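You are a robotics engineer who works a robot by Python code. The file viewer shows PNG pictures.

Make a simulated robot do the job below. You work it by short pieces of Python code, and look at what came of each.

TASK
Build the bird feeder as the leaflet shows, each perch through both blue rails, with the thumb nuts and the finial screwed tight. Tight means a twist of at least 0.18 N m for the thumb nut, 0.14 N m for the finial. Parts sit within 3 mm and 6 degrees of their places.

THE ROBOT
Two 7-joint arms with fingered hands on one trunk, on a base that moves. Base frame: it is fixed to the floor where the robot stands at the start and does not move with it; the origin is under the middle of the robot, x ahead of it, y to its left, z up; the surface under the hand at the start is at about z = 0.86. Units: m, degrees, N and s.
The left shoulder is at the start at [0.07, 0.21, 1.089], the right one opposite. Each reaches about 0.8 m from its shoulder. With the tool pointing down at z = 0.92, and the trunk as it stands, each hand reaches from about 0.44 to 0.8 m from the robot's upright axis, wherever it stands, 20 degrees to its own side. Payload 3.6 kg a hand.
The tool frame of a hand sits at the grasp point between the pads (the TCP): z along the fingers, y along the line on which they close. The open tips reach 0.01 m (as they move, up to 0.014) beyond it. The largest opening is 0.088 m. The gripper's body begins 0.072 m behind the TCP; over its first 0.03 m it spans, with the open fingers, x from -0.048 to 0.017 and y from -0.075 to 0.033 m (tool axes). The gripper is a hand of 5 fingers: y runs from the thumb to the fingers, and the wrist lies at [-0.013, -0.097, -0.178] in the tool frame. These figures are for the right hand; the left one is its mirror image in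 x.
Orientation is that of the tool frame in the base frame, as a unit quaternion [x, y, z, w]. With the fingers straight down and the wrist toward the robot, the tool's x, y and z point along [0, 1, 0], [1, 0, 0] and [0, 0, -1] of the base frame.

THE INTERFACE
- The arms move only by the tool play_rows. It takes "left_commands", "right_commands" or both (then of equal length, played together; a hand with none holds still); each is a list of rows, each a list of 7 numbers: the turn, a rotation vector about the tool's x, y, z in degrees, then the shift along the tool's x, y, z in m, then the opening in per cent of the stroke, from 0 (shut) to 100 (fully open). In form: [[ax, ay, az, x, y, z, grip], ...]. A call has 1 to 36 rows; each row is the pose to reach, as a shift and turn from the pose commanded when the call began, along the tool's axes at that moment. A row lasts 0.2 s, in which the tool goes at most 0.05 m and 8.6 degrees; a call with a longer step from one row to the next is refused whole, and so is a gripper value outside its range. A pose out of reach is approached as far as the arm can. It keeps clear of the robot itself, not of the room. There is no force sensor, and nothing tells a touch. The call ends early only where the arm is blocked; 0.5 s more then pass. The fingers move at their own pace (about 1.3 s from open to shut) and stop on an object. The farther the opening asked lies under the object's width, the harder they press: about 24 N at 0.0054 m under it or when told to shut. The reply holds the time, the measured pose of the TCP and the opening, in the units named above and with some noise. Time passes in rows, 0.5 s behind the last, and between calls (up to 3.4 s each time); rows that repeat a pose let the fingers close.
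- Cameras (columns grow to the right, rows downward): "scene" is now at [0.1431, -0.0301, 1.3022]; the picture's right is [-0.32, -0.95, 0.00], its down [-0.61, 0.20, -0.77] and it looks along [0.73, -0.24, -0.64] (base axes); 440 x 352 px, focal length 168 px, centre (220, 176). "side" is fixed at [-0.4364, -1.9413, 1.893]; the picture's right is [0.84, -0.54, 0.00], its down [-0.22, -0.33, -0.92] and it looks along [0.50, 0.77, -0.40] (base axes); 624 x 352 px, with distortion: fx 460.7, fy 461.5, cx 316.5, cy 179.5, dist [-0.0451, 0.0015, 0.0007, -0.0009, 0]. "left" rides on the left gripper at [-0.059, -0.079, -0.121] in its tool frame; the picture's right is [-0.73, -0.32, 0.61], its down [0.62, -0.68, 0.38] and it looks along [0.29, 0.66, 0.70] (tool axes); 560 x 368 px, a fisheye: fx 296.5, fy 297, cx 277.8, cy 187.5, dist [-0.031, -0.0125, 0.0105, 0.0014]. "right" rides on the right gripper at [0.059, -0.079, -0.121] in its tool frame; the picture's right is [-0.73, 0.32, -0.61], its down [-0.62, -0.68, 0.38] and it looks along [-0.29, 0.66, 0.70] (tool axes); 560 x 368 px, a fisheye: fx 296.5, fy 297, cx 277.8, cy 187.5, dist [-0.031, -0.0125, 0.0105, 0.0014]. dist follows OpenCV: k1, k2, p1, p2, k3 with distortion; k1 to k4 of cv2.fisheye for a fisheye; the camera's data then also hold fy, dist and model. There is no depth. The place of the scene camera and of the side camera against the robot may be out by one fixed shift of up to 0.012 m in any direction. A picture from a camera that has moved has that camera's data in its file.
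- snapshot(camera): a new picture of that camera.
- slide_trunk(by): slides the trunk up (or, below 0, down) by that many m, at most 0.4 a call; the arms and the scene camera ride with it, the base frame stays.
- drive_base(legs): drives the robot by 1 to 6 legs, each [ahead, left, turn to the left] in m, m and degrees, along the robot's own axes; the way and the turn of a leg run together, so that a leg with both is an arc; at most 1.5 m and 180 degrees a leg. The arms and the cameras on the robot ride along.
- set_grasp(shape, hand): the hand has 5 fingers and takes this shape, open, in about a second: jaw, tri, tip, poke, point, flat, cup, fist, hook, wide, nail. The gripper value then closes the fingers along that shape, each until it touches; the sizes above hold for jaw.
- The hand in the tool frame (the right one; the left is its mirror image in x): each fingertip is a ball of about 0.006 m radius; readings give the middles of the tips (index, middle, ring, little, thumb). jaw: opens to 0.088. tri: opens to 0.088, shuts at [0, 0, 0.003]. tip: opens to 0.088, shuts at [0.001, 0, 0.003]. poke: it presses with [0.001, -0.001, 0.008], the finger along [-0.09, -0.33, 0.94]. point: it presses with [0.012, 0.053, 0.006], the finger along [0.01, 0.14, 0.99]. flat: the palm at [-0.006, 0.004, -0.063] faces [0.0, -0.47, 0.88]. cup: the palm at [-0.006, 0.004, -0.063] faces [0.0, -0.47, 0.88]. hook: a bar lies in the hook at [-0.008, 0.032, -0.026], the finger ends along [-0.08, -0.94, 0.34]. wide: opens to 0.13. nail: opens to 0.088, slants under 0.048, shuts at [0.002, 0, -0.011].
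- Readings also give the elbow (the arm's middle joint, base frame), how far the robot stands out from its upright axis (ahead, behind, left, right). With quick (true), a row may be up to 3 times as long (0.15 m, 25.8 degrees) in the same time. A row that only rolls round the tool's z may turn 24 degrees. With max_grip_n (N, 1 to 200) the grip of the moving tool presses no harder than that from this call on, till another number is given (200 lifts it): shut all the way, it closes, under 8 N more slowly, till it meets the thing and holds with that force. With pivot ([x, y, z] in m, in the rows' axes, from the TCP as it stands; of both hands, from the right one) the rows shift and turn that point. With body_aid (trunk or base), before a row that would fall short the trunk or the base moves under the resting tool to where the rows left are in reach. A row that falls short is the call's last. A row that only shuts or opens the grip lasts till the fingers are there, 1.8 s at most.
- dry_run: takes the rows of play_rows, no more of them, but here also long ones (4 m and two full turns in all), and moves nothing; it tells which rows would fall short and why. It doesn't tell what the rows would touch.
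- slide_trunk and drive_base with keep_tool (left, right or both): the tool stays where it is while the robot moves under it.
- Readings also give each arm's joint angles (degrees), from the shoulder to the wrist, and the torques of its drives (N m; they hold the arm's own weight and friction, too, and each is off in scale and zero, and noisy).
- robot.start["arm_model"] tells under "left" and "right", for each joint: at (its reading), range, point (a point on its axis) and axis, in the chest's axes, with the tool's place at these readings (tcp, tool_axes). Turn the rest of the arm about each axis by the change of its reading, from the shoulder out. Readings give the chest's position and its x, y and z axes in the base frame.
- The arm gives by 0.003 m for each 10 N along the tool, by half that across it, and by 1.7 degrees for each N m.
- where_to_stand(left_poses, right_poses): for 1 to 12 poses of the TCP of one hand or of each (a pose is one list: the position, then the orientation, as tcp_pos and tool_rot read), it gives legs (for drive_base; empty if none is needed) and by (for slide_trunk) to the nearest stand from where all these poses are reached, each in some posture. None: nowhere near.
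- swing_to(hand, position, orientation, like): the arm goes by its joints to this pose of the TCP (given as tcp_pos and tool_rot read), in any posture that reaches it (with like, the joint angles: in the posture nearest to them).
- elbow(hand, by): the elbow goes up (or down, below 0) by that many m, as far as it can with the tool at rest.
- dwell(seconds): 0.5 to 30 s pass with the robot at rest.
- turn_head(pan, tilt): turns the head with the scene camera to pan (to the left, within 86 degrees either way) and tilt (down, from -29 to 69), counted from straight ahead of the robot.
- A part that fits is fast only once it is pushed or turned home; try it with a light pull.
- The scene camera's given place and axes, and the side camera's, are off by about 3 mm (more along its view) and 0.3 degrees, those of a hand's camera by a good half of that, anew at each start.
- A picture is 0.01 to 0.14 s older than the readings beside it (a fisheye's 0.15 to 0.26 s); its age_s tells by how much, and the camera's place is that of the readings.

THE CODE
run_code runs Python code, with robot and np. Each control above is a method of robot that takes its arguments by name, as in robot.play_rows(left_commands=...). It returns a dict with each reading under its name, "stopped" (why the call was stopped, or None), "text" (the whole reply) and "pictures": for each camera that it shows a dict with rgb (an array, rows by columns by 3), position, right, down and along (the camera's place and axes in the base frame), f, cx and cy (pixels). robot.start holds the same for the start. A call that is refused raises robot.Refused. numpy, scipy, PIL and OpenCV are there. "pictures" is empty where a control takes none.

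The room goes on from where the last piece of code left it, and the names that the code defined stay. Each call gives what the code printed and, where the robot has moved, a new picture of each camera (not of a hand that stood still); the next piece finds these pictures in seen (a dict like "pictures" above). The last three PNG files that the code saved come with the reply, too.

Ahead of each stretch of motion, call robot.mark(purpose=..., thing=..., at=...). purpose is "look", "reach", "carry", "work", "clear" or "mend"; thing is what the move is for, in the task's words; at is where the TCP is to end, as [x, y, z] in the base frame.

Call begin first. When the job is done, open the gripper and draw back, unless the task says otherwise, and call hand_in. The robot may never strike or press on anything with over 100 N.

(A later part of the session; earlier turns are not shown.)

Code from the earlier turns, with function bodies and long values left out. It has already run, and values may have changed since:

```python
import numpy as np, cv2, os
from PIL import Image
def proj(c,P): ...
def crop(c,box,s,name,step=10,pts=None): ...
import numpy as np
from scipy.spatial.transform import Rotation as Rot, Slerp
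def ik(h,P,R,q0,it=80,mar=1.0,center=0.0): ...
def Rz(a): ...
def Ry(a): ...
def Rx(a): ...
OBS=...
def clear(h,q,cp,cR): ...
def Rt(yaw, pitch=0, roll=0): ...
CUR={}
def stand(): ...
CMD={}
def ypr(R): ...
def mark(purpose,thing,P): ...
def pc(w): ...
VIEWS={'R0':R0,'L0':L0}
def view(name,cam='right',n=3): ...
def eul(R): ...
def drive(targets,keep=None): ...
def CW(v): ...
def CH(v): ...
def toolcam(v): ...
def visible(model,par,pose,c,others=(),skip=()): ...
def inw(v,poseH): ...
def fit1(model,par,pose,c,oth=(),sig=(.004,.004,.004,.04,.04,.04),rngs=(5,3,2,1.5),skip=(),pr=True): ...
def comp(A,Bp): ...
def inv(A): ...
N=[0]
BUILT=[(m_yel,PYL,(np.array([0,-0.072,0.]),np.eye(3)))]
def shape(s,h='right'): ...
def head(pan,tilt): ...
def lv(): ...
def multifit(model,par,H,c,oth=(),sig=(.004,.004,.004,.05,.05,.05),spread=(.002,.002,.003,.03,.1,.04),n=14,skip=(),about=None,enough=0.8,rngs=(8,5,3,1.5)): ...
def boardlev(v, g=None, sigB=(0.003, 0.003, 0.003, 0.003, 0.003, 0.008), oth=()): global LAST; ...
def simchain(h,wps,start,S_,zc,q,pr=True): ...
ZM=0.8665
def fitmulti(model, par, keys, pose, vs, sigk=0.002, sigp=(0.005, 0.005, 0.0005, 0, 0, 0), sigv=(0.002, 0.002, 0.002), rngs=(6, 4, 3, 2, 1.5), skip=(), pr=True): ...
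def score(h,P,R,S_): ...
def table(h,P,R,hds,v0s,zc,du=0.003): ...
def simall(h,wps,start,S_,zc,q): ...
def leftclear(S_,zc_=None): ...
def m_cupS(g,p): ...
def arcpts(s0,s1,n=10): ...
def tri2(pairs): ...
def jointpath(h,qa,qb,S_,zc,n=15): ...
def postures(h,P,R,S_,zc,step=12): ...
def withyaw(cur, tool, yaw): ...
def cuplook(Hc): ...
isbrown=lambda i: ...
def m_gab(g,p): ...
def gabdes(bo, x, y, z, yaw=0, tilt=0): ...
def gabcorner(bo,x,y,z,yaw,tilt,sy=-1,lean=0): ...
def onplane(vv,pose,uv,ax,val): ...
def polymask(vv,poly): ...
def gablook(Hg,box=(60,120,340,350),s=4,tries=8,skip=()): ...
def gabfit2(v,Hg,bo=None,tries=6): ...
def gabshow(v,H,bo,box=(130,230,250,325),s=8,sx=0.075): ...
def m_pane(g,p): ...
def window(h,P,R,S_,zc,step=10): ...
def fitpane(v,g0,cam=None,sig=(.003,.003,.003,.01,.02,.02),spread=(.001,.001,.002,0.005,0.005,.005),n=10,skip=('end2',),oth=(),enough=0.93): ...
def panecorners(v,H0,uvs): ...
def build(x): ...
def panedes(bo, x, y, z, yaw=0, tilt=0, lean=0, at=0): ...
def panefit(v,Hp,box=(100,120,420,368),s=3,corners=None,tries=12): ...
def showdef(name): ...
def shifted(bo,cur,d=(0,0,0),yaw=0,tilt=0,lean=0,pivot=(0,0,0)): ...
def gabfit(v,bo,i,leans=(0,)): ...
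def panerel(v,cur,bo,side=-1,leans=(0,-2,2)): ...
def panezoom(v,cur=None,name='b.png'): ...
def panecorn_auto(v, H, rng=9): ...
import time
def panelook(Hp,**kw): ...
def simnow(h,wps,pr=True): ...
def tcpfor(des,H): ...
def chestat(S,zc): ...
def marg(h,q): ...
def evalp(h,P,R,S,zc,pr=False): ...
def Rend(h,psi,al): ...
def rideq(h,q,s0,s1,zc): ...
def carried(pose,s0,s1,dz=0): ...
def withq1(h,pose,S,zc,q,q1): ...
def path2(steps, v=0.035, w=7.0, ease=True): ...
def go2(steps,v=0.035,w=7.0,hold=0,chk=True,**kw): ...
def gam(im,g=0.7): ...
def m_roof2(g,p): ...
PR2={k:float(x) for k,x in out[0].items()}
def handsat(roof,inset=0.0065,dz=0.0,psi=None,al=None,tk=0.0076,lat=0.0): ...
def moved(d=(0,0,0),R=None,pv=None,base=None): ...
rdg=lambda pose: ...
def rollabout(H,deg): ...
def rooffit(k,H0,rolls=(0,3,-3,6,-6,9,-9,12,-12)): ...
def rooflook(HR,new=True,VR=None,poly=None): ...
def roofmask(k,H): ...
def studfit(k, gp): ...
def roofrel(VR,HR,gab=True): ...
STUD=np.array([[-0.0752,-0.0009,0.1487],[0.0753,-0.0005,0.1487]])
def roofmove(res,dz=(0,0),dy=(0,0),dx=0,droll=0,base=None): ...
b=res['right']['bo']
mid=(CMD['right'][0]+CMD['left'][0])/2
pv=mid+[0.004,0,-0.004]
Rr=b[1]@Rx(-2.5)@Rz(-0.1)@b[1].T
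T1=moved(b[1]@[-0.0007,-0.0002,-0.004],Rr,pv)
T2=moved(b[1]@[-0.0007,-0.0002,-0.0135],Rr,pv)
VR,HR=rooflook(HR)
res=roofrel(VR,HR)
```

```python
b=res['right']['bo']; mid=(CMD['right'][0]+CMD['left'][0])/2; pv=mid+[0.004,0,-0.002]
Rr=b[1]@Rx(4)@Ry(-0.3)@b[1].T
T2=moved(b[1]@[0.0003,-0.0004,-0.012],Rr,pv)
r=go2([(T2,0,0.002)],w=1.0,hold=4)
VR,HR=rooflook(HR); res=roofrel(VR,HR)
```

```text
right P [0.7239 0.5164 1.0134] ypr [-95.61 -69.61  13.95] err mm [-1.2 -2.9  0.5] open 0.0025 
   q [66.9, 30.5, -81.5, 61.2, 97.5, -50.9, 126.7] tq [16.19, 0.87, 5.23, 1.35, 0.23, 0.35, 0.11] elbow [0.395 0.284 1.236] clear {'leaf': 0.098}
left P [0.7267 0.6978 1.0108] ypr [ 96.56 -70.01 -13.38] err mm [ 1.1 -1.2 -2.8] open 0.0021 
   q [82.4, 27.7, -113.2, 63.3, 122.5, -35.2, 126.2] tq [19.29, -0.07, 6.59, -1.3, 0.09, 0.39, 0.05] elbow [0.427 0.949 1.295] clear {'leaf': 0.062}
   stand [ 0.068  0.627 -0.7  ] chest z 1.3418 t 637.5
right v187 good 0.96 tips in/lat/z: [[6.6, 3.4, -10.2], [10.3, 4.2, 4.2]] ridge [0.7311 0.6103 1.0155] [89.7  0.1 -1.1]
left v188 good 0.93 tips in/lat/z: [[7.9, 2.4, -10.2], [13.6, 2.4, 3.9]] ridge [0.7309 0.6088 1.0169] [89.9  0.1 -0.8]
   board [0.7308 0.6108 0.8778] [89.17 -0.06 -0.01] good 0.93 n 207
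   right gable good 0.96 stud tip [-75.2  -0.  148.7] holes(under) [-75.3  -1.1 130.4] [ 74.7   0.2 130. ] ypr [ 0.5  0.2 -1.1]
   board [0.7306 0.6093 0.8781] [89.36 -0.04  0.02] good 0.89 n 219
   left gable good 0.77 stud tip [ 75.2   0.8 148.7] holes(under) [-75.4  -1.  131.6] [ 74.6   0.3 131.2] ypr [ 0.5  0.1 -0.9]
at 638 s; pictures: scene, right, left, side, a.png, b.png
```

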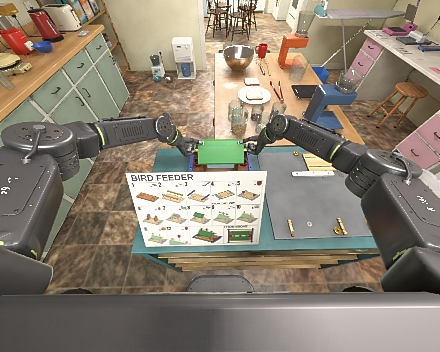

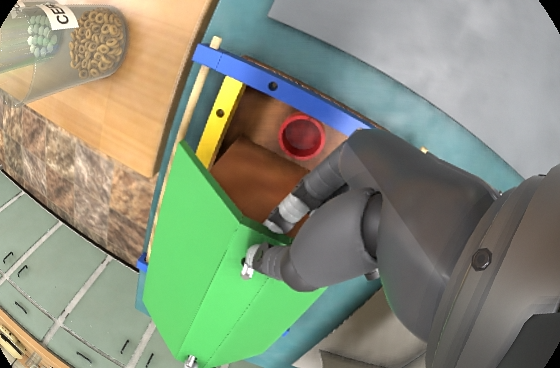

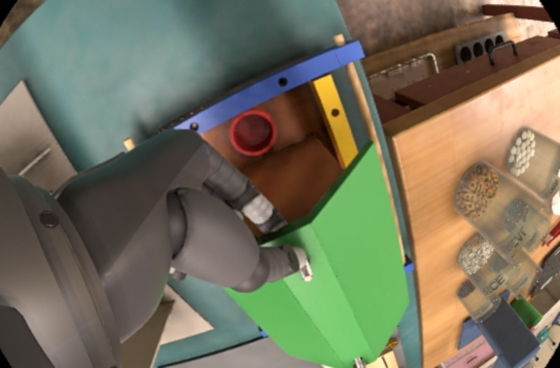

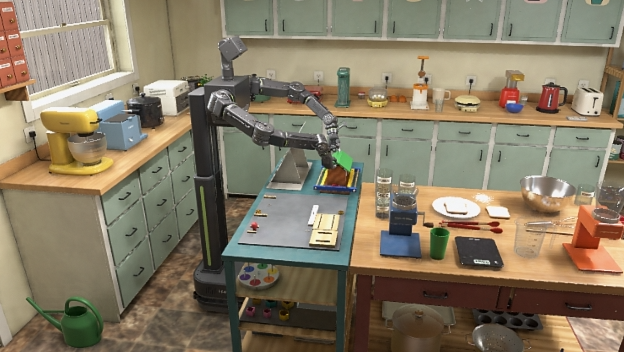

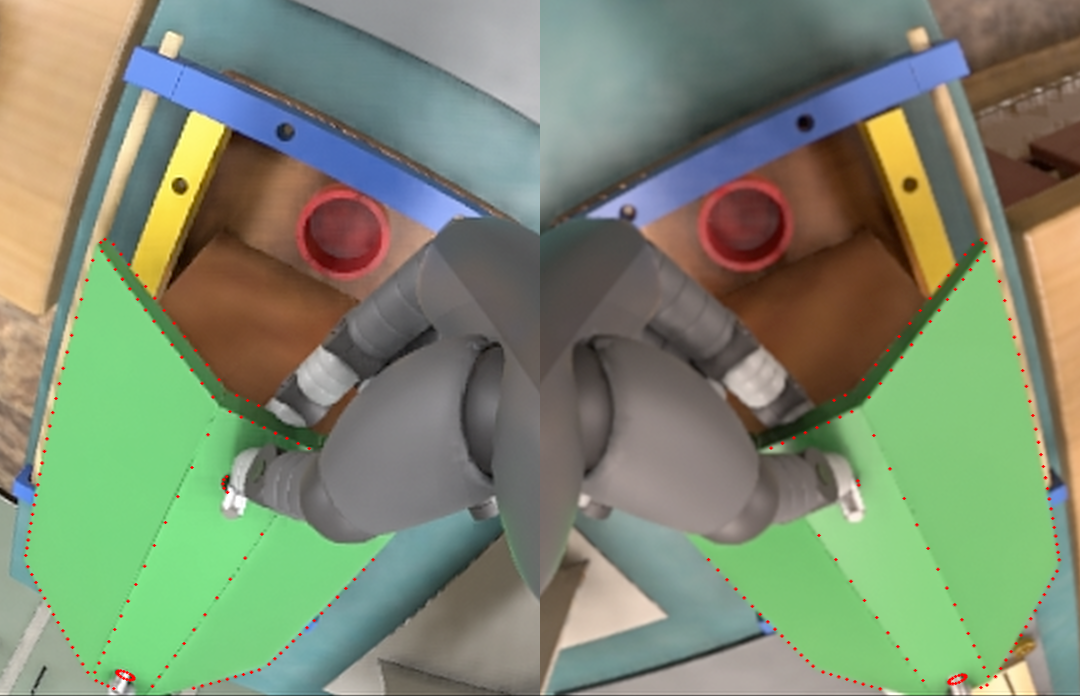

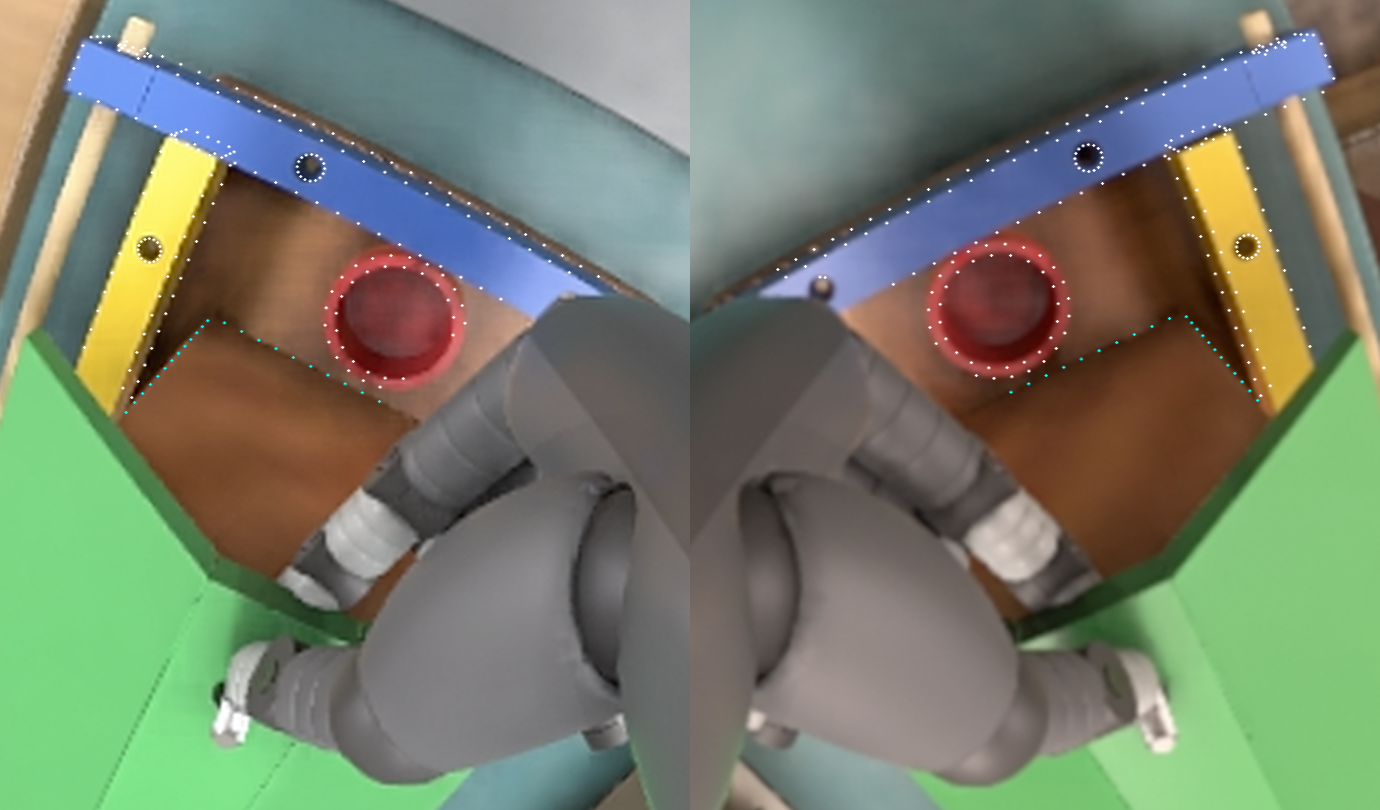

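```python
T2=moved(b[1]@[0.0002,0.0002,-0.0165])
r=go2([(T2,0,0.003)],w=1.0,hold=4)
VR,HR=rooflook(HR); res=roofrel(VR,HR)
```

```text
right P [0.7254 0.5184 0.9973] ypr [-95.56 -69.79  14.08] err mm [ 0.5 -1.1  0.9] open 0.0037 
   q [65.2, 28.9, -81.0, 58.2, 97.7, -49.9, 124.4] tq [13.87, 1.83, 3.75, 0.79, -0.15, -0.1, 0.12] elbow [0.395 0.288 1.229] clear {'leaf': 0.088}
left P [0.7261 0.6994 0.9953] ypr [ 96.39 -70.1  -13.4 ] err mm [ 0.7  0.2 -1.8] open 0.0023 
   q [80.5, 26.3, -113.8, 60.2, 125.2, -34.4, 122.8] tq [17.31, 0.88, 4.32, -1.77, -0.16, 0.01, 0.1] elbow [0.428 0.946 1.284] clear {'leaf': 0.049}
   stand [ 0.068  0.627 -0.7  ] chest z 1.3415 t 640.0
right v189 good 0.94 tips in/lat/z: [[5.9, 3.3, -10.3], [11.1, 4.2, 3.8]] ridge [0.7316 0.6107 1.0001] [89.4 -0.   0. ]
left v190 good 0.92 tips in/lat/z: [[7.7, 2.3, -10.7], [13.6, 2.6, 4.5]] ridge [0.7317 0.6088 1.0004] [89.6 -0.1  0.3]
   board [0.7309 0.6105 0.8766] [89.14 -0.02 -0.06] good 0.92 n 209
   right gable good 0.89 stud tip [-75.   -0.2 148.7] holes(under) [-74.7  -1.2 116.1] [ 75.3  -0.4 116. ] ypr [0.3 0.  0.1]
   board [0.7309 0.6082 0.8765] [89.35 -0.04  0.1 ] good 0.88 n 216
   left gable good 0.70 stud tip [ 75.4   0.2 148.7] holes(under) [-74.3  -1.  116.4] [ 75.7  -0.2 116.5] ypr [ 0.3 -0.1  0.2]
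at 640 s; pictures: scene, right, left, side, a.png, b.png
```

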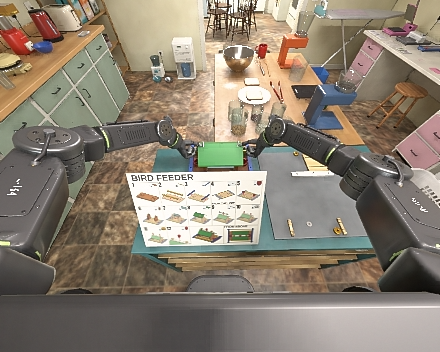

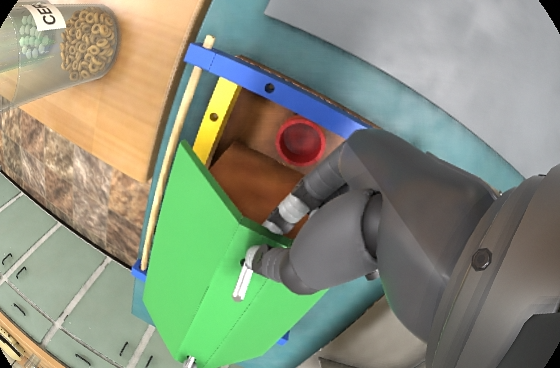

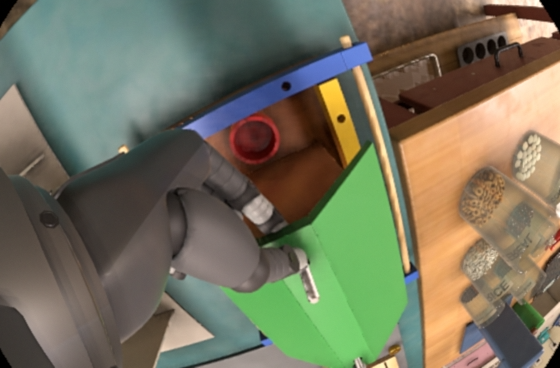

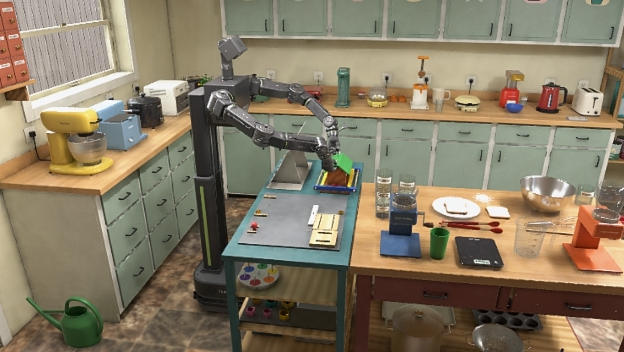

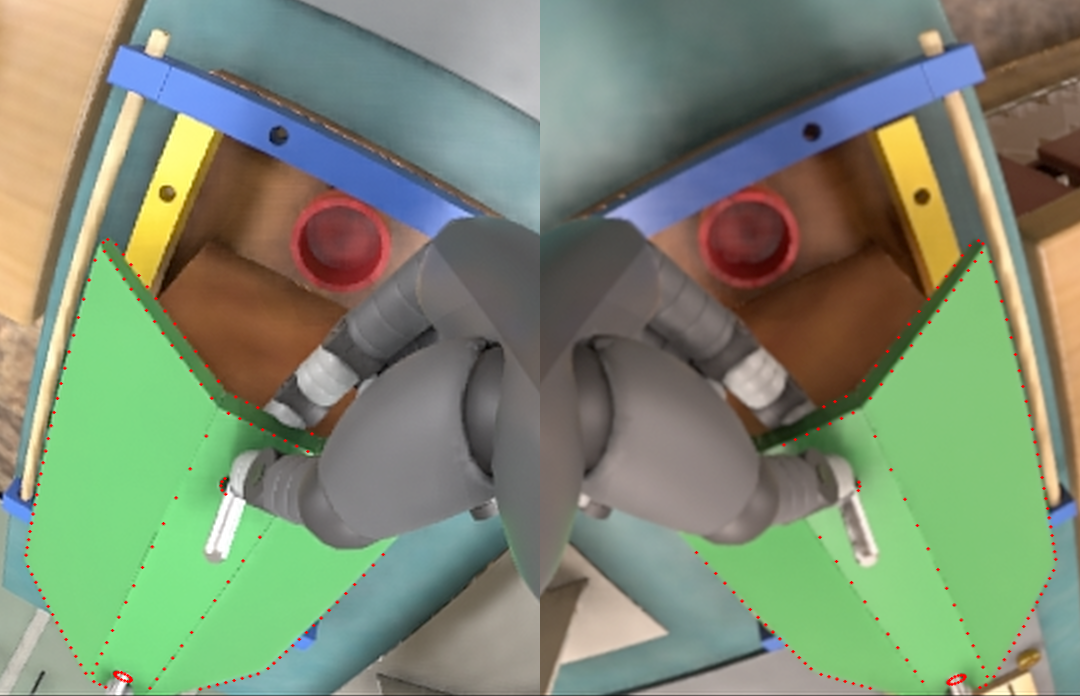

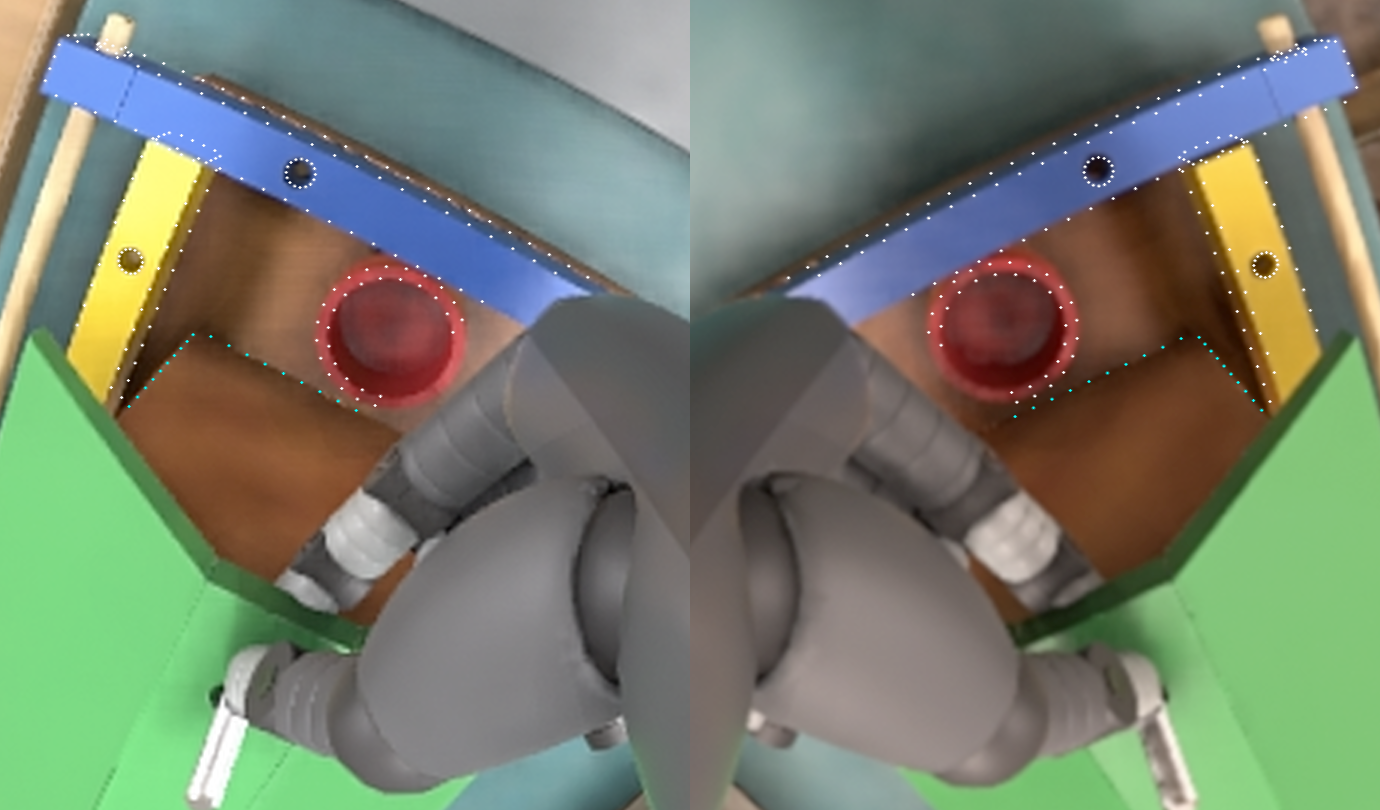

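```python
ROOFP=(np.array([0.0003,-0.0006,0.1236-PR2['h']]),np.eye(3)); BO=(np.array([0.7300,0.6100,0.8762]),Rz(89.25))
OBS['feeder']=([0.655,0.51,0.8],[0.805,0.71,1.0])
def sweep(h,P,S,zc,q0,y0,step,pitch=0,roll=0,mar=3,clr=0.015,ymax=300):
    cp,cR=chestat(S,zc); q=q0.copy(); y=y0
    while abs(y-y0)<ymax:
        q2,ep,er=ik(h,cR.T@(P-cp),cR.T@Rt(y+step,pitch,roll),q,it=12,mar=mar)
        if ep>0.001 or er>0.3 or np.abs(q2-q).max()>3.2*abs(step): break
        if min(clear(h,q2,cp,cR).values())<clr: break
        q=q2; y+=step
    return y,q
def yawwin(h,P,S,zc,ymid=None):
    cp,cR=chestat(S,zc); sh=cp+cR@[0.07,-0.21 if h=='right' else 0.21,0]; ymid=np.degrees(np.arctan2(*(P-sh)[1::-1])) if ymid is None else ymid
    best=None
    ps=[q for q in postures(h,P,Rt(ymid-60,0,0),S,zc,25) if marg(h,q)>3 and min(clear(h,q,cp,cR).values())>0.015]
    for q in ps[::2]:
        a,qa=sweep(h,P,S,zc,q,ymid-60,-6); b,qb=sweep(h,P,S,zc,q,ymid-60,6)
        if best is None or b-a>best[0]: best=(b-a,a,b,q,qa,qb)
    return best
t0=time.time()
Pst=np.array([0.73,0.61,1.02])
for hd,u0 in ((45,0.025),(60,0.03),(75,0.05),(90,0.06)):
    for v0 in (0.45,0.6,0.75):
        for zc_ in (1.32,1.40):
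            w=yawwin('right',Pst,(u0,v0,hd),zc_)
            print(hd,v0,zc_,None if w is None else ([round(x) for x in w[:3]],w[4].round(0).astype(int).tolist(),w[5].round(0).astype(int).tolist()))
print(time.time()-t0)
```

```text
45 0.45 1.32 ([168, -57, 111], [96, 23, -143, 47, 98, -78, 125], [79, 40, -99, 27, 139, -72, -91])
45 0.45 1.4 ([156, -57, 99], [64, -5, 64, 29, -96, -74, 90], [69, 15, 97, 23, -45, -78, -105])
45 0.6 1.32 ([204, -102, 102], [89, 3, 120, 48, -148, -78, 112], [100, 27, 140, 56, -103, -78, -134])
45 0.6 1.4 ([198, -96, 102], [72, 3, 102, 38, -124, -78, 108], [83, 28, 140, 42, -92, -78, -133])
45 0.75 1.32 ([210, -119, 91], [86, 15, 113, 53, -139, -78, 107], [105, 45, 138, 56, -111, -78, -137])
45 0.75 1.4 ([204, -119, 85], [75, 20, 117, 39, -134, -78, 115], [84, 42, 140, 49, -91, -78, -136])
60 0.45 1.32 ([198, -85, 113], [84, 3, 107, 50, -134, -78, 102], [100, 32, 140, 53, -105, -78, -132])
60 0.45 1.4 ([192, -79, 113], [67, 5, 90, 41, -112, -78, 100], [82, 33, 142, 38, -93, -78, -130])
60 0.6 1.32 ([234, -120, 114], [95, 23, 128, 56, -154, -78, 123], [111, 50, 141, 58, -124, -78, -144])
60 0.6 1.4 ([222, -120, 102], [81, 27, 133, 43, -150, -78, 128], [88, 46, 141, 55, -96, -78, -144])
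60 0.75 1.32 ([240, -131, 109], [-58, 118, -20, 57, 142, -78, 148], [65, 97, -107, 47, -21, 78, 60])
60 0.75 1.4 ([216, -131, 85], [74, 39, 126, 44, -136, -78, 118], [86, 64, 144, 53, -97, -78, -142])
75 0.45 1.32 ([240, -108, 132], [94, 25, 124, 58, -150, -78, 120], [115, 56, 143, 57, -132, -78, -145])
75 0.45 1.4 ([132, -78, 54], [94, 68, -144, 67, 94, -78, 152], [49, 99, -98, 90, 58, -7, 47])
75 0.6 1.32 ([270, -138, 132], [-52, 118, -35, 62, 160, -78, 156], [61, 104, -106, 58, -23, 78, 53])
75 0.6 1.4 ([216, -78, 138], [64, 95, -108, 84, 74, -78, 151], [72, 88, -144, 43, 2, 78, 34])
75 0.75 1.32 ([252, -144, 108], [-14, 106, -71, 58, 150, -78, 150], [68, 113, -131, 49, -2, 78, 48])
75 0.75 1.4 ([240, -138, 102], [-13, 93, -63, 50, 136, -76, 152], [113, 120, -141, 38, -36, 78, 59])
90 0.45 1.32 ([258, -121, 137], [-52, 117, -39, 61, 161, -76, 150], [-22, 106, -72, 57, 31, 78, 32])
90 0.45 1.4 ([234, -103, 131], [-63, 103, -7, 61, 126, -72, 155], [127, 115, -143, 47, -51, 78, 66])
90 0.6 1.32 ([264, -139, 125], [-12, 108, -82, 63, 161, -75, 151], [46, 111, -134, 56, 20, 78, 32])
90 0.6 1.4 ([270, -145, 125], [-15, 93, -74, 48, 160, -77, 157], [102, 121, -144, 44, -27, 78, 49])
90 0.75 1.32 ([174, -145, 29], [-32, 96, -103, 52, 18, 76, -58], [-4, 97, -144, 85, -65, -76, -123])
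90 0.75 1.4 ([192, -145, 47], [-50, 83, -69, 37, 3, 76, -48], [-56, 81, -88, 65, -68, -78, -132])
18.752875089645386
at 640 s; pictures: none, as the robot has not moved
```

```python
ITEMS={'bar':(0.655,0.173,0.876),'wFar':(0.653,0.033,0.872),'wNear':(0.418,0.265,0.872),'nNear':(0.39,0.165,0.876),'nFar':(0.78,0.218,0.876),'fin':(0.405,0.0,0.895)}
def nat(q): return q[2]<10 and q[0]>0
def yawset(h,P,S,zc,yaws=range(-180,180,30)):
    cp,cR=chestat(S,zc); out=[]
    for y in yaws:
        ps=[q for q in postures(h,np.array(P),Rt(y,0,0),S,zc,25) if nat(q) and marg(h,q)>8 and min(clear(h,q,cp,cR).values())>0.025]
        if ps: out.append(y)
    return out
def yawwin(h,P,S,zc):
    cp,cR=chestat(S,zc); sh=cp+cR@[0.07,-0.21,0]; ymid=np.degrees(np.arctan2(*(P-sh)[1::-1])); best=None
    ps=[q for q in postures(h,P,Rt(ymid-20,0,0),S,zc,15) if nat(q) and marg(h,q)>3 and min(clear(h,q,cp,cR).values())>0.015]
    for q in ps:
        a,qa=sweep(h,P,S,zc,q,ymid-20,-6); b,qb=sweep(h,P,S,zc,q,ymid-20,6)
        if best is None or b-a>best[0]: best=(b-a,a,b,q,qa,qb)
    return best
t0=time.time()
for S in ((0.03,0.36,60),(0.035,0.46,62),(0.05,0.46,72),(0.035,0.56,62),(0.05,0.56,72)):
    zc_=1.34; print(S)
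    print('   ',{k:yawset('right',P,S,zc_,range(-150,91,30)) for k,P in ITEMS.items()})
    for vv in (0.535,0.61,0.685):
        w=yawwin('right',np.array([0.73,vv,1.022]),S,zc_); print('    ',vv,None if w is None else ([round(x) for x in w[:3]],w[4].round(0).astype(int).tolist(),w[5].round(0).astype(int).tolist()))
print(time.time()-t0)
```

```text
(0.03, 0.36, 60)
    {'bar': [-120, -90, -60, -30, 0, 60, 90], 'wFar': [-120, -90, -60, 0, 30, 60], 'wNear': [-150, -120, 30, 60, 90], 'nNear': [-150, -120, 60], 'nFar': [-90, -60, -30, 0, 30], 'fin': [-120]}
     0.535 ([180, -56, 124], [100, 48, -142, 67, 87, -78, 135], [66, 61, -79, 36, 129, -78, -99])
     0.61 ([174, -55, 119], [93, 32, -143, 45, 99, -78, 126], [73, 44, -89, 15, 136, -78, -99])
     0.685 ([132, -37, 95], [81, 25, -115, 26, 75, -78, 106], [60, 38, -29, 29, 76, -68, -64])
(0.035, 0.46, 62)
    {'bar': [-150, -120, -90, -60, 0, 30, 60], 'wFar': [-90, -60], 'wNear': [-150, -120, 60], 'nNear': [-120], 'nFar': [-90, -60, -30, 0, 30], 'fin': [-120]}
     0.535 ([168, -37, 131], [111, 80, -141, 95, 57, -78, 125], [85, 76, -121, 47, 152, -77, -116])
     0.61 ([186, -53, 133], [105, 58, -143, 77, 80, -78, 137], [84, 63, -125, 37, 159, -78, -116])
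     0.685 ([180, -57, 123], [98, 41, -144, 57, 95, -78, 133], [64, 56, -68, 33, 121, -78, -94])
(0.05, 0.46, 72)
    {'bar': [-120, -90, -30], 'wFar': [], 'wNear': [-150, -120, -90], 'nNear': [-120, -90], 'nFar': [-90, -60, -30, 0, 30], 'fin': []}
     0.535 ([258, -119, 139], [-62, 122, -9, 63, 140, -78, 159], [19, 92, -58, 55, -28, 78, 56])
     0.61 ([162, -20, 142], [90, 92, -117, 101, 48, -76, 115], [97, 79, -140, 48, 158, -78, -123])
     0.685 ([180, -42, 138], [108, 66, -144, 81, 73, -78, 134], [80, 70, -115, 39, 153, -78, -114])
(0.035, 0.56, 62)
    {'bar': [-120, -90, -30, 30], 'wFar': [], 'wNear': [-120], 'nNear': [-120], 'nFar': [-60, -30], 'fin': []}
     0.535 ([240, -115, 125], [-62, 120, 0, 64, 126, -78, 155], [39, 89, -73, 52, -32, 78, 61])
     0.61 ([168, -34, 134], [114, 87, -141, 98, 51, -78, 120], [97, 75, -143, 47, 161, -78, -124])
     0.685 ([180, -49, 131], [108, 64, -144, 83, 73, -78, 135], [72, 71, -99, 43, 142, -78, -109])
(0.05, 0.56, 72)
    {'bar': [-90], 'wFar': [], 'wNear': [-120, -90], 'nNear': [], 'nFar': [-60, -30], 'fin': []}
     0.535 ([276, -143, 133], [-58, 116, -30, 59, 161, -78, 158], [46, 100, -100, 54, -15, 78, 45])
     0.61 ([264, -128, 136], [-62, 121, -15, 61, 149, -78, 159], [66, 95, -105, 56, -29, 78, 57])
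     0.685 ([168, -35, 133], [-8, 95, -23, 99, 57, -78, 128], [16, 88, -46, 55, -36, 75, 69])
70.6515281200409
at 640 s; pictures: none, as the robot has not moved
```

```python
t0=time.time()
for S,zc_ in (((0.025,0.42,45),1.34),((0.025,0.42,45),1.39),((0.028,0.42,33),1.34),((0.025,0.34,45),1.34),((0.025,0.50,45),1.34)):
    print(S,zc_)
    print('   ',{k:yawset('right',P,S,zc_,range(-150,91,30)) for k,P in ITEMS.items()})
    for vv in (0.535,0.61,0.685):
        w=yawwin('right',np.array([0.73,vv,1.022]),S,zc_); print('    ',vv,None if w is None else ([round(x) for x in w[:3]],w[4].round(0).astype(int).tolist(),w[5].round(0).astype(int).tolist()))
print(time.time()-t0)
```

```text
(0.025, 0.42, 45) 1.34
    {'bar': [-120, -90, -60, -30, 0, 30, 60, 90], 'wFar': [-120, -90, -60, -30, 0, 30], 'wNear': [-150, -120, 30, 60, 90], 'nNear': [-150, -120, 30, 60, 90], 'nFar': [-60, -30, 0, 30], 'fin': [-30, 0]}
     0.535 ([180, -63, 117], [96, 29, -142, 53, 96, -78, 131], [74, 42, -92, 25, 134, -78, -100])
     0.61 ([162, -56, 106], [89, 15, -144, 32, 103, -78, 119], [67, 29, -35, 18, 81, -78, -85])
     0.685 ([120, -32, 88], [76, 6, -84, 11, 45, -75, 92], [68, 22, -36, 18, 74, -64, -64])
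(0.025, 0.42, 45) 1.39
    {'bar': [-120, -90, -60, -30, 0, 30, 60], 'wFar': [-90, -60, -30, 0, 30], 'wNear': [-150, -120, 0, 30, 60, 90], 'nNear': [-150, -120, 30, 60, 90], 'nFar': [-30, 0], 'fin': [-30, 0]}
     0.535 ([180, -69, 111], [85, 24, -140, 38, 100, -78, 130], [64, 35, -56, 12, 105, -78, -101])
     0.61 ([144, -50, 94], [76, 17, -116, 25, 75, -78, 114], [58, 33, -42, 28, 88, -65, -73])
     0.685 ([96, -20, 76], [61, 2, 1, 22, -36, -68, 73], [58, 16, 2, 25, 36, -60, -56])
(0.028, 0.42, 33) 1.34
    {'bar': [-90, -60, -30, 0, 30, 60, 90], 'wFar': [-120, -90, -60, -30, 0, 30], 'wNear': [-150, 0, 30, 60, 90], 'nNear': [-150, 0, 30, 60, 90], 'nFar': [-60, -30, 0, 30], 'fin': [0, 30, 60]}
     0.535 ([150, -54, 96], [88, 11, -133, 38, 90, -78, 118], [63, 25, -35, 30, 77, -76, -74])
     0.61 ([120, -36, 84], [76, 1, -92, 17, 50, -76, 94], [68, 16, -37, 22, 72, -64, -62])
     0.685 ([54, 5, 59], [64, -9, 4, 24, -31, -59, 41], [71, -1, 13, 11, 9, -50, -37])
(0.025, 0.34, 45) 1.34
    {'bar': [-90, -60, -30, 0, 30, 60, 90], 'wFar': [-120, -90, -60, -30, 0, 30, 60], 'wNear': [-150, -120, 30, 60, 90], 'nNear': [-150, -120, 30, 60, 90], 'nFar': [-60, -30, 0, 30], 'fin': [0, 90]}
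     0.535 ([150, -50, 100], [88, 19, -133, 38, 90, -78, 118], [60, 31, -25, 31, 73, -77, -74])
     0.61 ([108, -26, 82], [74, 13, -78, 26, 38, -78, 91], [64, 25, -36, 29, 71, -61, -51])
     0.685 ([36, 15, 51], [71, 0, 7, 11, -29, -51, 37], [70, 5, 16, 12, -2, -47, -20])
(0.025, 0.5, 45) 1.34
    {'bar': [-120, -90, -60, -30, 0, 30, 60], 'wFar': [-90, -60, -30, 0], 'wNear': [-150, -120, 0, 30, 60, 90], 'nNear': [-120, 0, 90], 'nFar': [-60, -30, 0], 'fin': [-150]}
     0.535 ([186, -65, 121], [100, 43, -141, 69, 86, -78, 136], [80, 53, -113, 34, 151, -78, -110])
     0.61 ([180, -64, 116], [96, 30, -142, 54, 96, -78, 132], [72, 44, -85, 27, 129, -78, -98])
     0.685 ([162, -57, 105], [89, 16, -144, 33, 103, -78, 120], [66, 33, -42, 23, 88, -77, -82])
63.29206347465515
at 640 s; pictures: none, as the robot has not moved
```

```python
SC=np.array([0.025,0.42,45]); S=stand(); zc=CUR['chest position'][2]
ex=BO[1][:,0]
def outw(d,dz=0): return {h:(CMD[h][0]+ex*d*(1 if h=='left' else -1)+[0,0,dz],CMD[h][1]) for h in ('right','left')}
A1=outw(0.003,0.001); A2=outw(0.035,0.004); A3=outw(0.05,0.07)
hov=(np.array([0.645,0.19,0.99]),Rt(0,0,0))
A5={'right':carried(hov,SC,S),'left':(np.array([0.55,0.90,1.225]),Rt(45,-45,0))}
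A4={'right':(np.array([0.60,0.28,1.08]),Rt(-65,-45,8)),'left':(np.array([0.68,0.80,1.19]),Rt(70,-60,-8))}
print(A5['right'][0],ypr(A5['right'][1]))
for h in ('right','left'):
    wps=[(A[h][0],A[h][1],0) for A in (A2,A3,A4,A5)]; simnow(h,wps); q=simall(h,wps,CMD[h],S,zc,np.array(CUR[h+'_joint angles']))[0]
    print('  ride',rideq(h,q,S,SC,zc))
    if h=='right':
        simchain(h,[(np.array([0.655,0.173,0.876]),Rt(0,0,0),0),(np.array([0.68,0.25,1.05]),Rt(0,0,0),0),(np.array([0.73,0.61,1.045]),Rt(0,0,0),0),(np.array([0.73,0.61,1.008]),Rt(0,0,0),0)],hov,SC,zc,q)
print([ (s.round(3).tolist()) for s in arcpts(S,SC,6)])
```

```text
[0.3360025  0.02232854 0.99      ] [-45.7   0.    0. ]
     [0.724 0.485 1.   ] [-96. -70.  14.] [ 65.  30. -79.  53. 101. -53. 117.] [28, 0.108, 'leaf', 0.0001]
     [0.724 0.47  1.066] [-96. -70.  14.] [ 71.  36. -79.  61. 101. -58. 123.] [23, 0.127, 'leaf', 0.0]
     [0.6  0.28 1.08] [-65. -45.   8.] [ 77.  60. -83.  77.  94. -79.  85.] [2, 0.154, 'leaf', 0.0]
     [0.336 0.022 0.99 ] [-46.   0.   0.] [  65.  111. -109.  109.   29.  -30.   88.] [5, 0.213, 'table', 0.0001]
  ride (np.float64(0.20277080919024845), 'leaf')
     [0.655 0.173 0.876] [0. 0. 0.] [  80.   91. -145.   88.   -9.  -23.  137.] [2, 0.095, 'table', 0.0001]
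     [0.68 0.25 1.05] [0. 0. 0.] [  75.  108. -101.  111.   46.  -46.   72.] [13, 0.13, 'table', 0.0001]
     [0.73  0.61  1.045] [0. 0. 0.] [ 80.  47. -96.  74.  49. -68.  86.] [13, 0.102, 'leaf', 0.0]
     [0.73  0.61  1.008] [0. 0. 0.] [ 76.  45. -97.  71.  47. -64.  88.] [17, 0.085, 'leaf', 0.0]
     [0.726 0.734 1.001] [ 98. -70. -12.] [  79.   28. -111.   56.  128.  -39.  116.] [36, 0.047, 'leaf', 0.0]
     [0.726 0.749 1.067] [ 98. -70. -12.] [  88.   33. -112.   64.  127.  -43.  122.] [35, 0.073, 'leaf', 0.0]
     [0.68 0.8  1.19] [ 70. -60.  -8.] [ 101.   36. -109.   60.  127.  -77.   94.] [4, 0.125, 'leaf', 0.0]
     [0.55  0.9   1.225] [ 45. -45.  -0.] [ 132.   49. -139.   90.  125.  -80.   70.] [1, 0.14, 'leaf', 0.0]
  ride (np.float64(0.13564901491972237), 'leaf')
Traceback (most recent call last):
  File "code391", line 14, in <module>
    print([ (s.round(3).tolist()) for s in arcpts(S,SC,6)])
             ^^^^^^^
AttributeError: 'tuple' object has no attribute 'round'. Did you mean: 'count'?
at 640 s; pictures: none, as the robot has not moved
```

```python
A4={'right':(np.array([0.60,0.28,1.05]),Rt(-85,-35,5)),'left':(np.array([0.68,0.79,1.17]),Rt(95,-68,-10))}
A5={'right':carried(hov,SC,S),'left':(np.array([0.58,0.82,1.215]),Rt(92,-66,-10))}
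for h in ('right','left'):
    wps=[(A[h][0],A[h][1],0) for A in (A3,A4,A5)]; simnow(h,wps); q=simall(h,wps,CMD[h],S,zc,np.array(CUR[h+'_joint angles']))[0]
    print('  ride',rideq(h,q,S,SC,zc))
print(np.array(arcpts(S,SC,6)).round(3))
Sm=np.array([0.03,0.55,14]); print(np.array(arcpts(S,Sm,4)).round(3),np.array(arcpts(Sm,SC,4)).round(3))
```

```text
[0.724 0.47  1.066] [-96. -70.  14.] [ 71.  36. -79.  61. 101. -58. 123.] [23, 0.105, 'leaf', 0.0]
     [0.6  0.28 1.05] [-85. -35.   5.] [ 79.  60. -91.  85.  82. -76. 114.] [5, 0.15, 'leaf', 0.0]
     [0.336 0.022 0.99 ] [-46.   0.   0.] [  68.  111. -111.  109.   30.  -31.   86.] [6, 0.206, 'leaf', 0.0001]
  ride (np.float64(0.2027637302812849), 'leaf')
     [0.726 0.749 1.067] [ 98. -70. -12.] [  88.   33. -113.   64.  127.  -43.  122.] [34, 0.063, 'leaf', 0.0]
     [0.68 0.79 1.17] [ 95. -68. -10.] [ 103.   46. -114.   80.  125.  -54.  125.] [27, 0.12, 'leaf', 0.0001]
     [0.58  0.82  1.215] [ 92. -66. -10.] [ 116.   63. -118.  105.  118.  -59.  133.] [22, 0.088, 'leaf', 0.0]
  ride (np.float64(0.07849939841230649), 'leaf')
[[ 0.049  0.596  6.917]
 [ 0.035  0.562 14.533]
 [ 0.025  0.528 22.15 ]
 [ 0.02   0.492 29.767]
 [ 0.02   0.456 37.383]
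 [ 0.025  0.42  45.   ]]
[[ 0.056  0.608  2.975]
 [ 0.046  0.59   6.65 ]
 [ 0.038  0.57  10.325]
 [ 0.03   0.55  14.   ]] [[ 0.022  0.518 21.75 ]
 [ 0.019  0.485 29.5  ]
 [ 0.02   0.452 37.25 ]
 [ 0.025  0.42  45.   ]]
at 640 s; pictures: none, as the robot has not moved
```

```python
g=pc(0.018)
mark('clear','roof',A3['right'][0])
r=go2([(A1,g,0.001),(A2,g,0.012),(A3,g,0.025)],hold=0)
for h in ('right','left'):
    N[0]+=1; view(lv(),h,4)
```

```text
right P [0.7226 0.4671 1.0672] ypr [-95.82 -70.1   13.82] err mm [-1.6 -2.4  0.8] open 0.0165 
   q [70.9, 38.1, -79.2, 66.2, 100.7, -57.1, 125.4] tq [15.78, 1.35, 5.05, 1.0, 0.32, 0.22, 0.07] elbow [0.382 0.243 1.26 ] clear {}
left P [0.7262 0.7481 1.0663] ypr [ 97.71 -69.67 -12.15] err mm [ 0.2 -1.1 -0.8] open 0.0167 
   q [89.8, 35.6, -114.5, 69.0, 125.7, -40.8, 124.2] tq [18.64, -0.23, 6.84, -1.98, 0.27, 0.28, 0.06] elbow [0.409 0.989 1.328] clear {'leaf': 0.1}
   stand [ 0.068  0.627 -0.7  ] chest z 1.3395 t 643.9
at 644 s; pictures: scene, right, left, side
```

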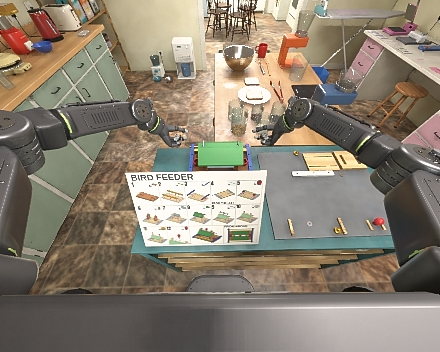

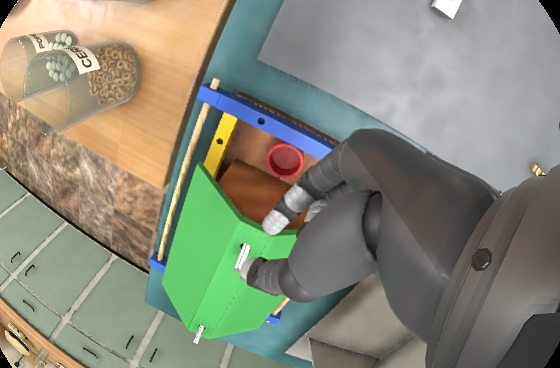

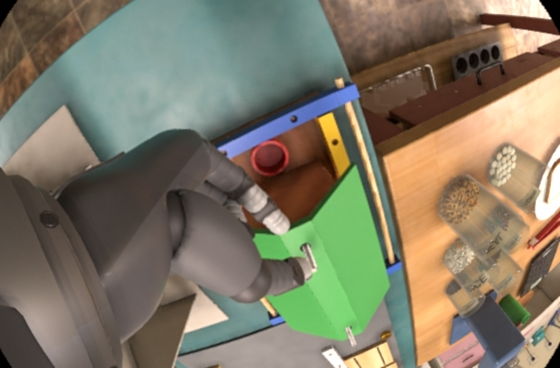

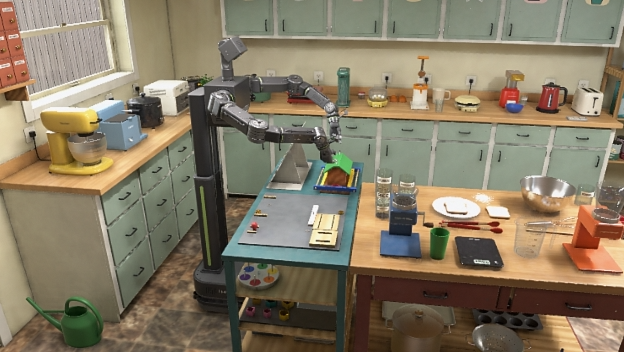

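```python
mark('reach','ridge bar',[0.655,0.173,0.876])
r=go2([(A4,{'right':pc(0.045),'left':pc(0.04)},0.035),(A5,{'right':pc(0.045),'left':pc(0.04)},0.04)],w=8,hold=0)
r=drive([tuple(SC)])
r=shape('tri','right')
r=head(-35,52)
N[0]+=1; v=lv(); view(v,'right',4); VB0=v
```

```text
right P [0.3364 0.021  0.9901] ypr [-45.38   0.     0.  ] err mm [ 0.4 -1.4  0.1] open 0.0437 
   q [70.8, 112.9, -112.6, 109.5, 31.0, -31.0, 83.4] tq [0.42, 3.27, 4.69, -0.48, -0.23, 0.03, 0.12] elbow [0.038 0.123 1.358] clear {}
left P [0.5812 0.8166 1.2142] ypr [ 91.43 -66.01 -10.47] err mm [ 1.2 -3.4 -0.8] open 0.0384 
   q [117.4, 65.2, -117.6, 107.8, 117.0, -59.4, 134.8] tq [11.34, -4.83, 7.98, -1.62, 0.15, 0.39, 0.04] elbow [0.291 1.102 1.397] clear {'leaf': 0.088}
   stand [ 0.068  0.627 -0.7  ] chest z 1.3394 t 648.9
left P [0.24   0.9194 1.214 ] ypr [137.85 -65.89 -10.43] err mm [0. 0. 0.] open 0.0384 
   q [117.4, 65.3, -117.5, 107.9, 117.0, -59.5, 134.8] tq [12.67, -4.91, 8.25, -1.34, 0.11, 0.37, 0.13] elbow [-0.167  0.903  1.396] clear {}
right P [0.6498 0.1935 0.9904] ypr [ 0.84  0.1  -0.05] err mm [0. 0. 0.] open 0.0437 
   q [70.8, 112.9, -112.6, 109.4, 31.0, -31.0, 83.4] tq [0.49, 4.5, 4.27, 0.17, -0.27, 0.16, 0.15] elbow [0.371 0.05  1.36 ] clear {}
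   stand [ 0.028  0.417 45.2  ] chest z 1.3387 t 651.6
at 654 s; pictures: scene, right, left, side
```

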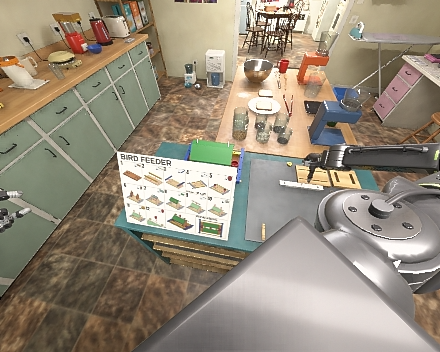

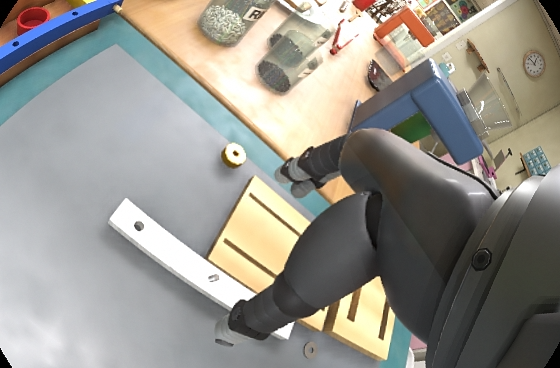

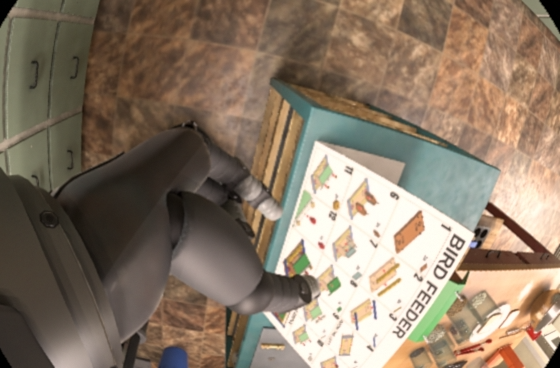

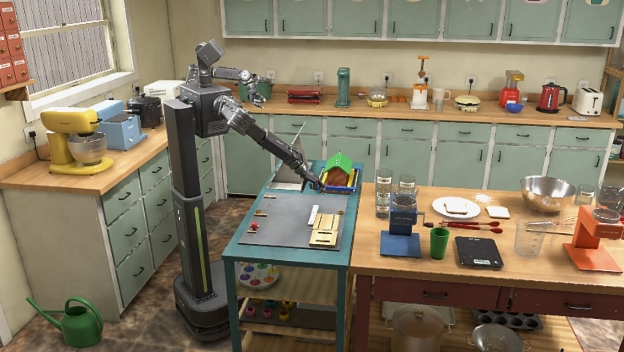

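```python
def m_bar(g,p):
    a,w,h=p['a'],p['w'],p['h']
    g.cur='box'; g.box((-a,-w,0),(a,w,h),n=(30,4,2))
    g.cur='hole'
    for sx in (-1,1): g.circle((sx*p['hx'],0,h),p['hr'],n=14)
    g.cur='stud'; g.sil((0,0,h+0.002),(0,0,h+p['sh']-0.001),p['sr'],4); g.cur='top'; g.circle((0,0,h+p['sh']),p['sr']-0.0007,n=8)
PBAR=dict(a=0.098,w=0.0125,h=0.010,hx=0.075,hr=0.0042,sh=0.012,sr=0.0025)
HMOPEN=[(210,320),(232,300),(262,285),(290,250),(310,215),(272,185),(270,165),(345,122),(560,120),(560,368),(420,368),(420,340),(385,300),(372,283),(345,292),(300,326),(262,346),(215,352)]
polymask(VB0,HMOPEN)
bp=(np.array([0.655,0.173,ZM]),Rz(91))
for k in (VB0,'v139','v140','v141','v174','v176','v178','v173'):
    H_,gd=multifit(m_bar,PBAR,bp,CW(k),sig=(.004,.004,.002,.005,.005,.03),spread=(.003,.003,.001,.002,.002,.02),n=6,enough=0.85,rngs=(8,5,3,2,1.5),skip=('stud','top'))
    print(k,H_[0].round(4),eul(H_[1]).round(2),round(gd,2))
    if k==VB0: bp=H_
ims=[]
for k in ('v139','v140','v174','v178',VB0,'v173'):
    uv=np.ravel(proj(CW(k),bp[0]+[0,0,0.016])); x,y=int(uv[0]),int(uv[1]); ims.append(crop(VIEWS[k],(x-18,y-18,x+18,y+18),9,None,500))
Image.fromarray(np.concatenate([np.concatenate(ims[:3],1),np.concatenate(ims[3:],1)],0)).save('a.png')
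```

```text
v193 [0.6579 0.1763 0.8667] [90.67  0.01  0.13] 0.98
v139 [0.6571 0.1763 0.8681] [90.82 -0.15  0.07] 0.73
v140 [0.6564 0.1769 0.8686] [90.7   0.14  0.12] 0.75
v141 [0.657  0.1757 0.8692] [90.84  0.09  0.03] 0.76
v174 [0.6582 0.1716 0.8694] [90.56  0.15  0.35] 0.96
v176 [0.6576 0.1738 0.8691] [90.48  0.17  0.4 ] 0.96
v178 [0.6564 0.1736 0.8696] [90.69  0.19  0.34] 0.97
v173 [0.6581 0.1772 0.8696] [90.84 -0.3   0.12] 0.94
at 654 s; pictures: a.png
```

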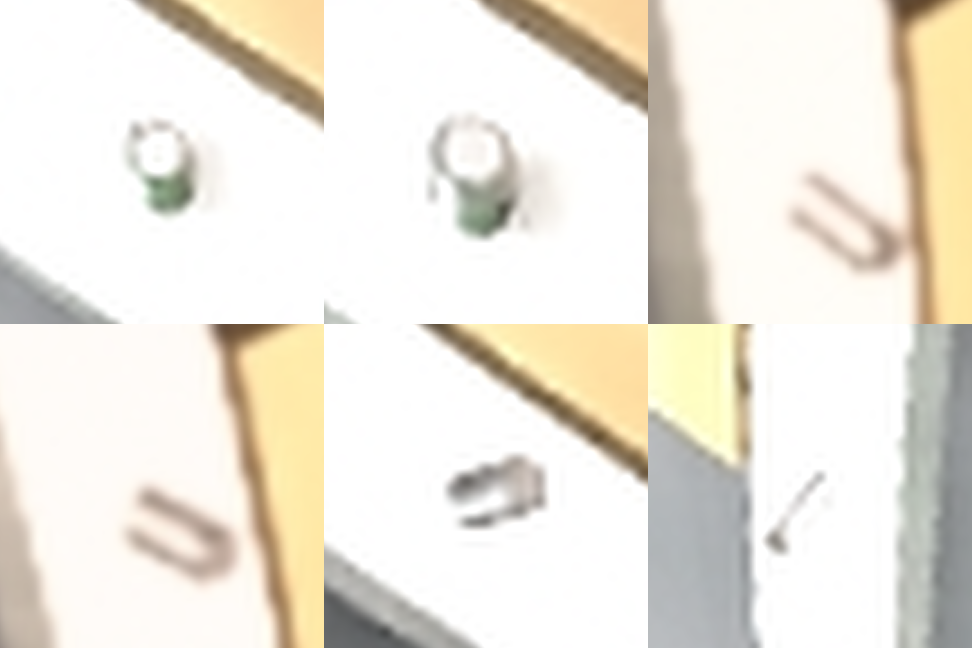

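```python
vs=[VB0,'v139','v140','v141','v174','v176','v178','v173','v175']
out=fitmulti(m_bar,PBAR,['a','w','h','hx','hr','sh','sr'],(np.array([0.6573,0.1755,0.8685]),Rz(90.7)),vs,sigk=0.002,sigp=(.003,.003,.002,0,0,.02),sigv=(.002,.002,.0015),rngs=(5,4,3,2,1.5,1.5))
PBAR={k:float(x) for k,x in out[0].items()}; barp=out[1]
H_=fit1(m_bar,PBAR,barp,CW(VB0),sig=(.003,.003,.002,.003,.003,.01)); print(H_[0],eul(H_[1]))
def ovl(k,mo,pa,po,box,s,cam=None,name=None,col=(255,0,0),g=1.0):
    im=gam(crop(VIEWS[k],box,s,None,500),g).copy(); uv,nr,V=visible(mo,pa,po,cam or CW(k))
    for q_ in uv[V]: cv2.circle(im,(int((q_[0]+.5-box[0])*s*8),int((q_[1]+.5-box[1])*s*8)),9,col,-1,cv2.LINE_AA,3)
    if name: Image.fromarray(im).save(name)
    return im
ovl(VB0,m_bar,PBAR,H_,(90,185,330,368),4,name='a.png'); bar0=H_
```

```text
fit n/med px: [(99, 0.08), (146, 0.19), (142, 0.14), (144, 0.12), (152, 0.13), (151, 0.14), (145, 0.15), (150, 0.19), (152, 0.18)]
{'a': (np.float64(97.8), np.float64(0.4)), 'w': (np.float64(12.1), np.float64(0.1)), 'h': (np.float64(10.7), np.float64(0.1)), 'hx': (np.float64(74.9), np.float64(0.3)), 'hr': (np.float64(4.1), np.float64(0.0)), 'sh': (np.float64(11.8), np.float64(0.2)), 'sr': (np.float64(2.6), np.float64(0.1))} [0.6567 0.1749 0.8695] [90.7  0.   0. ] shifts [-0.2  1.4  0.4  0.4  1.4 -1.4 -0.6  1.9 -1.2  0.3  0.7 -0.4  0.6 -2.4  0.6  0.3 -0.7 -0.1 -1.  -0.9  0.6  0.2 -1.   1.3 -0.3 -0.6  0.7]
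   fit n/med px: [(99, 0.08)]
   sd mm [0.2  0.13 0.52] deg [0.16 0.17 0.11]
[0.65647876 0.17630148 0.87000951] [90.71296231 -0.0280162  -0.00326216]
at 654 s; pictures: a.png
```

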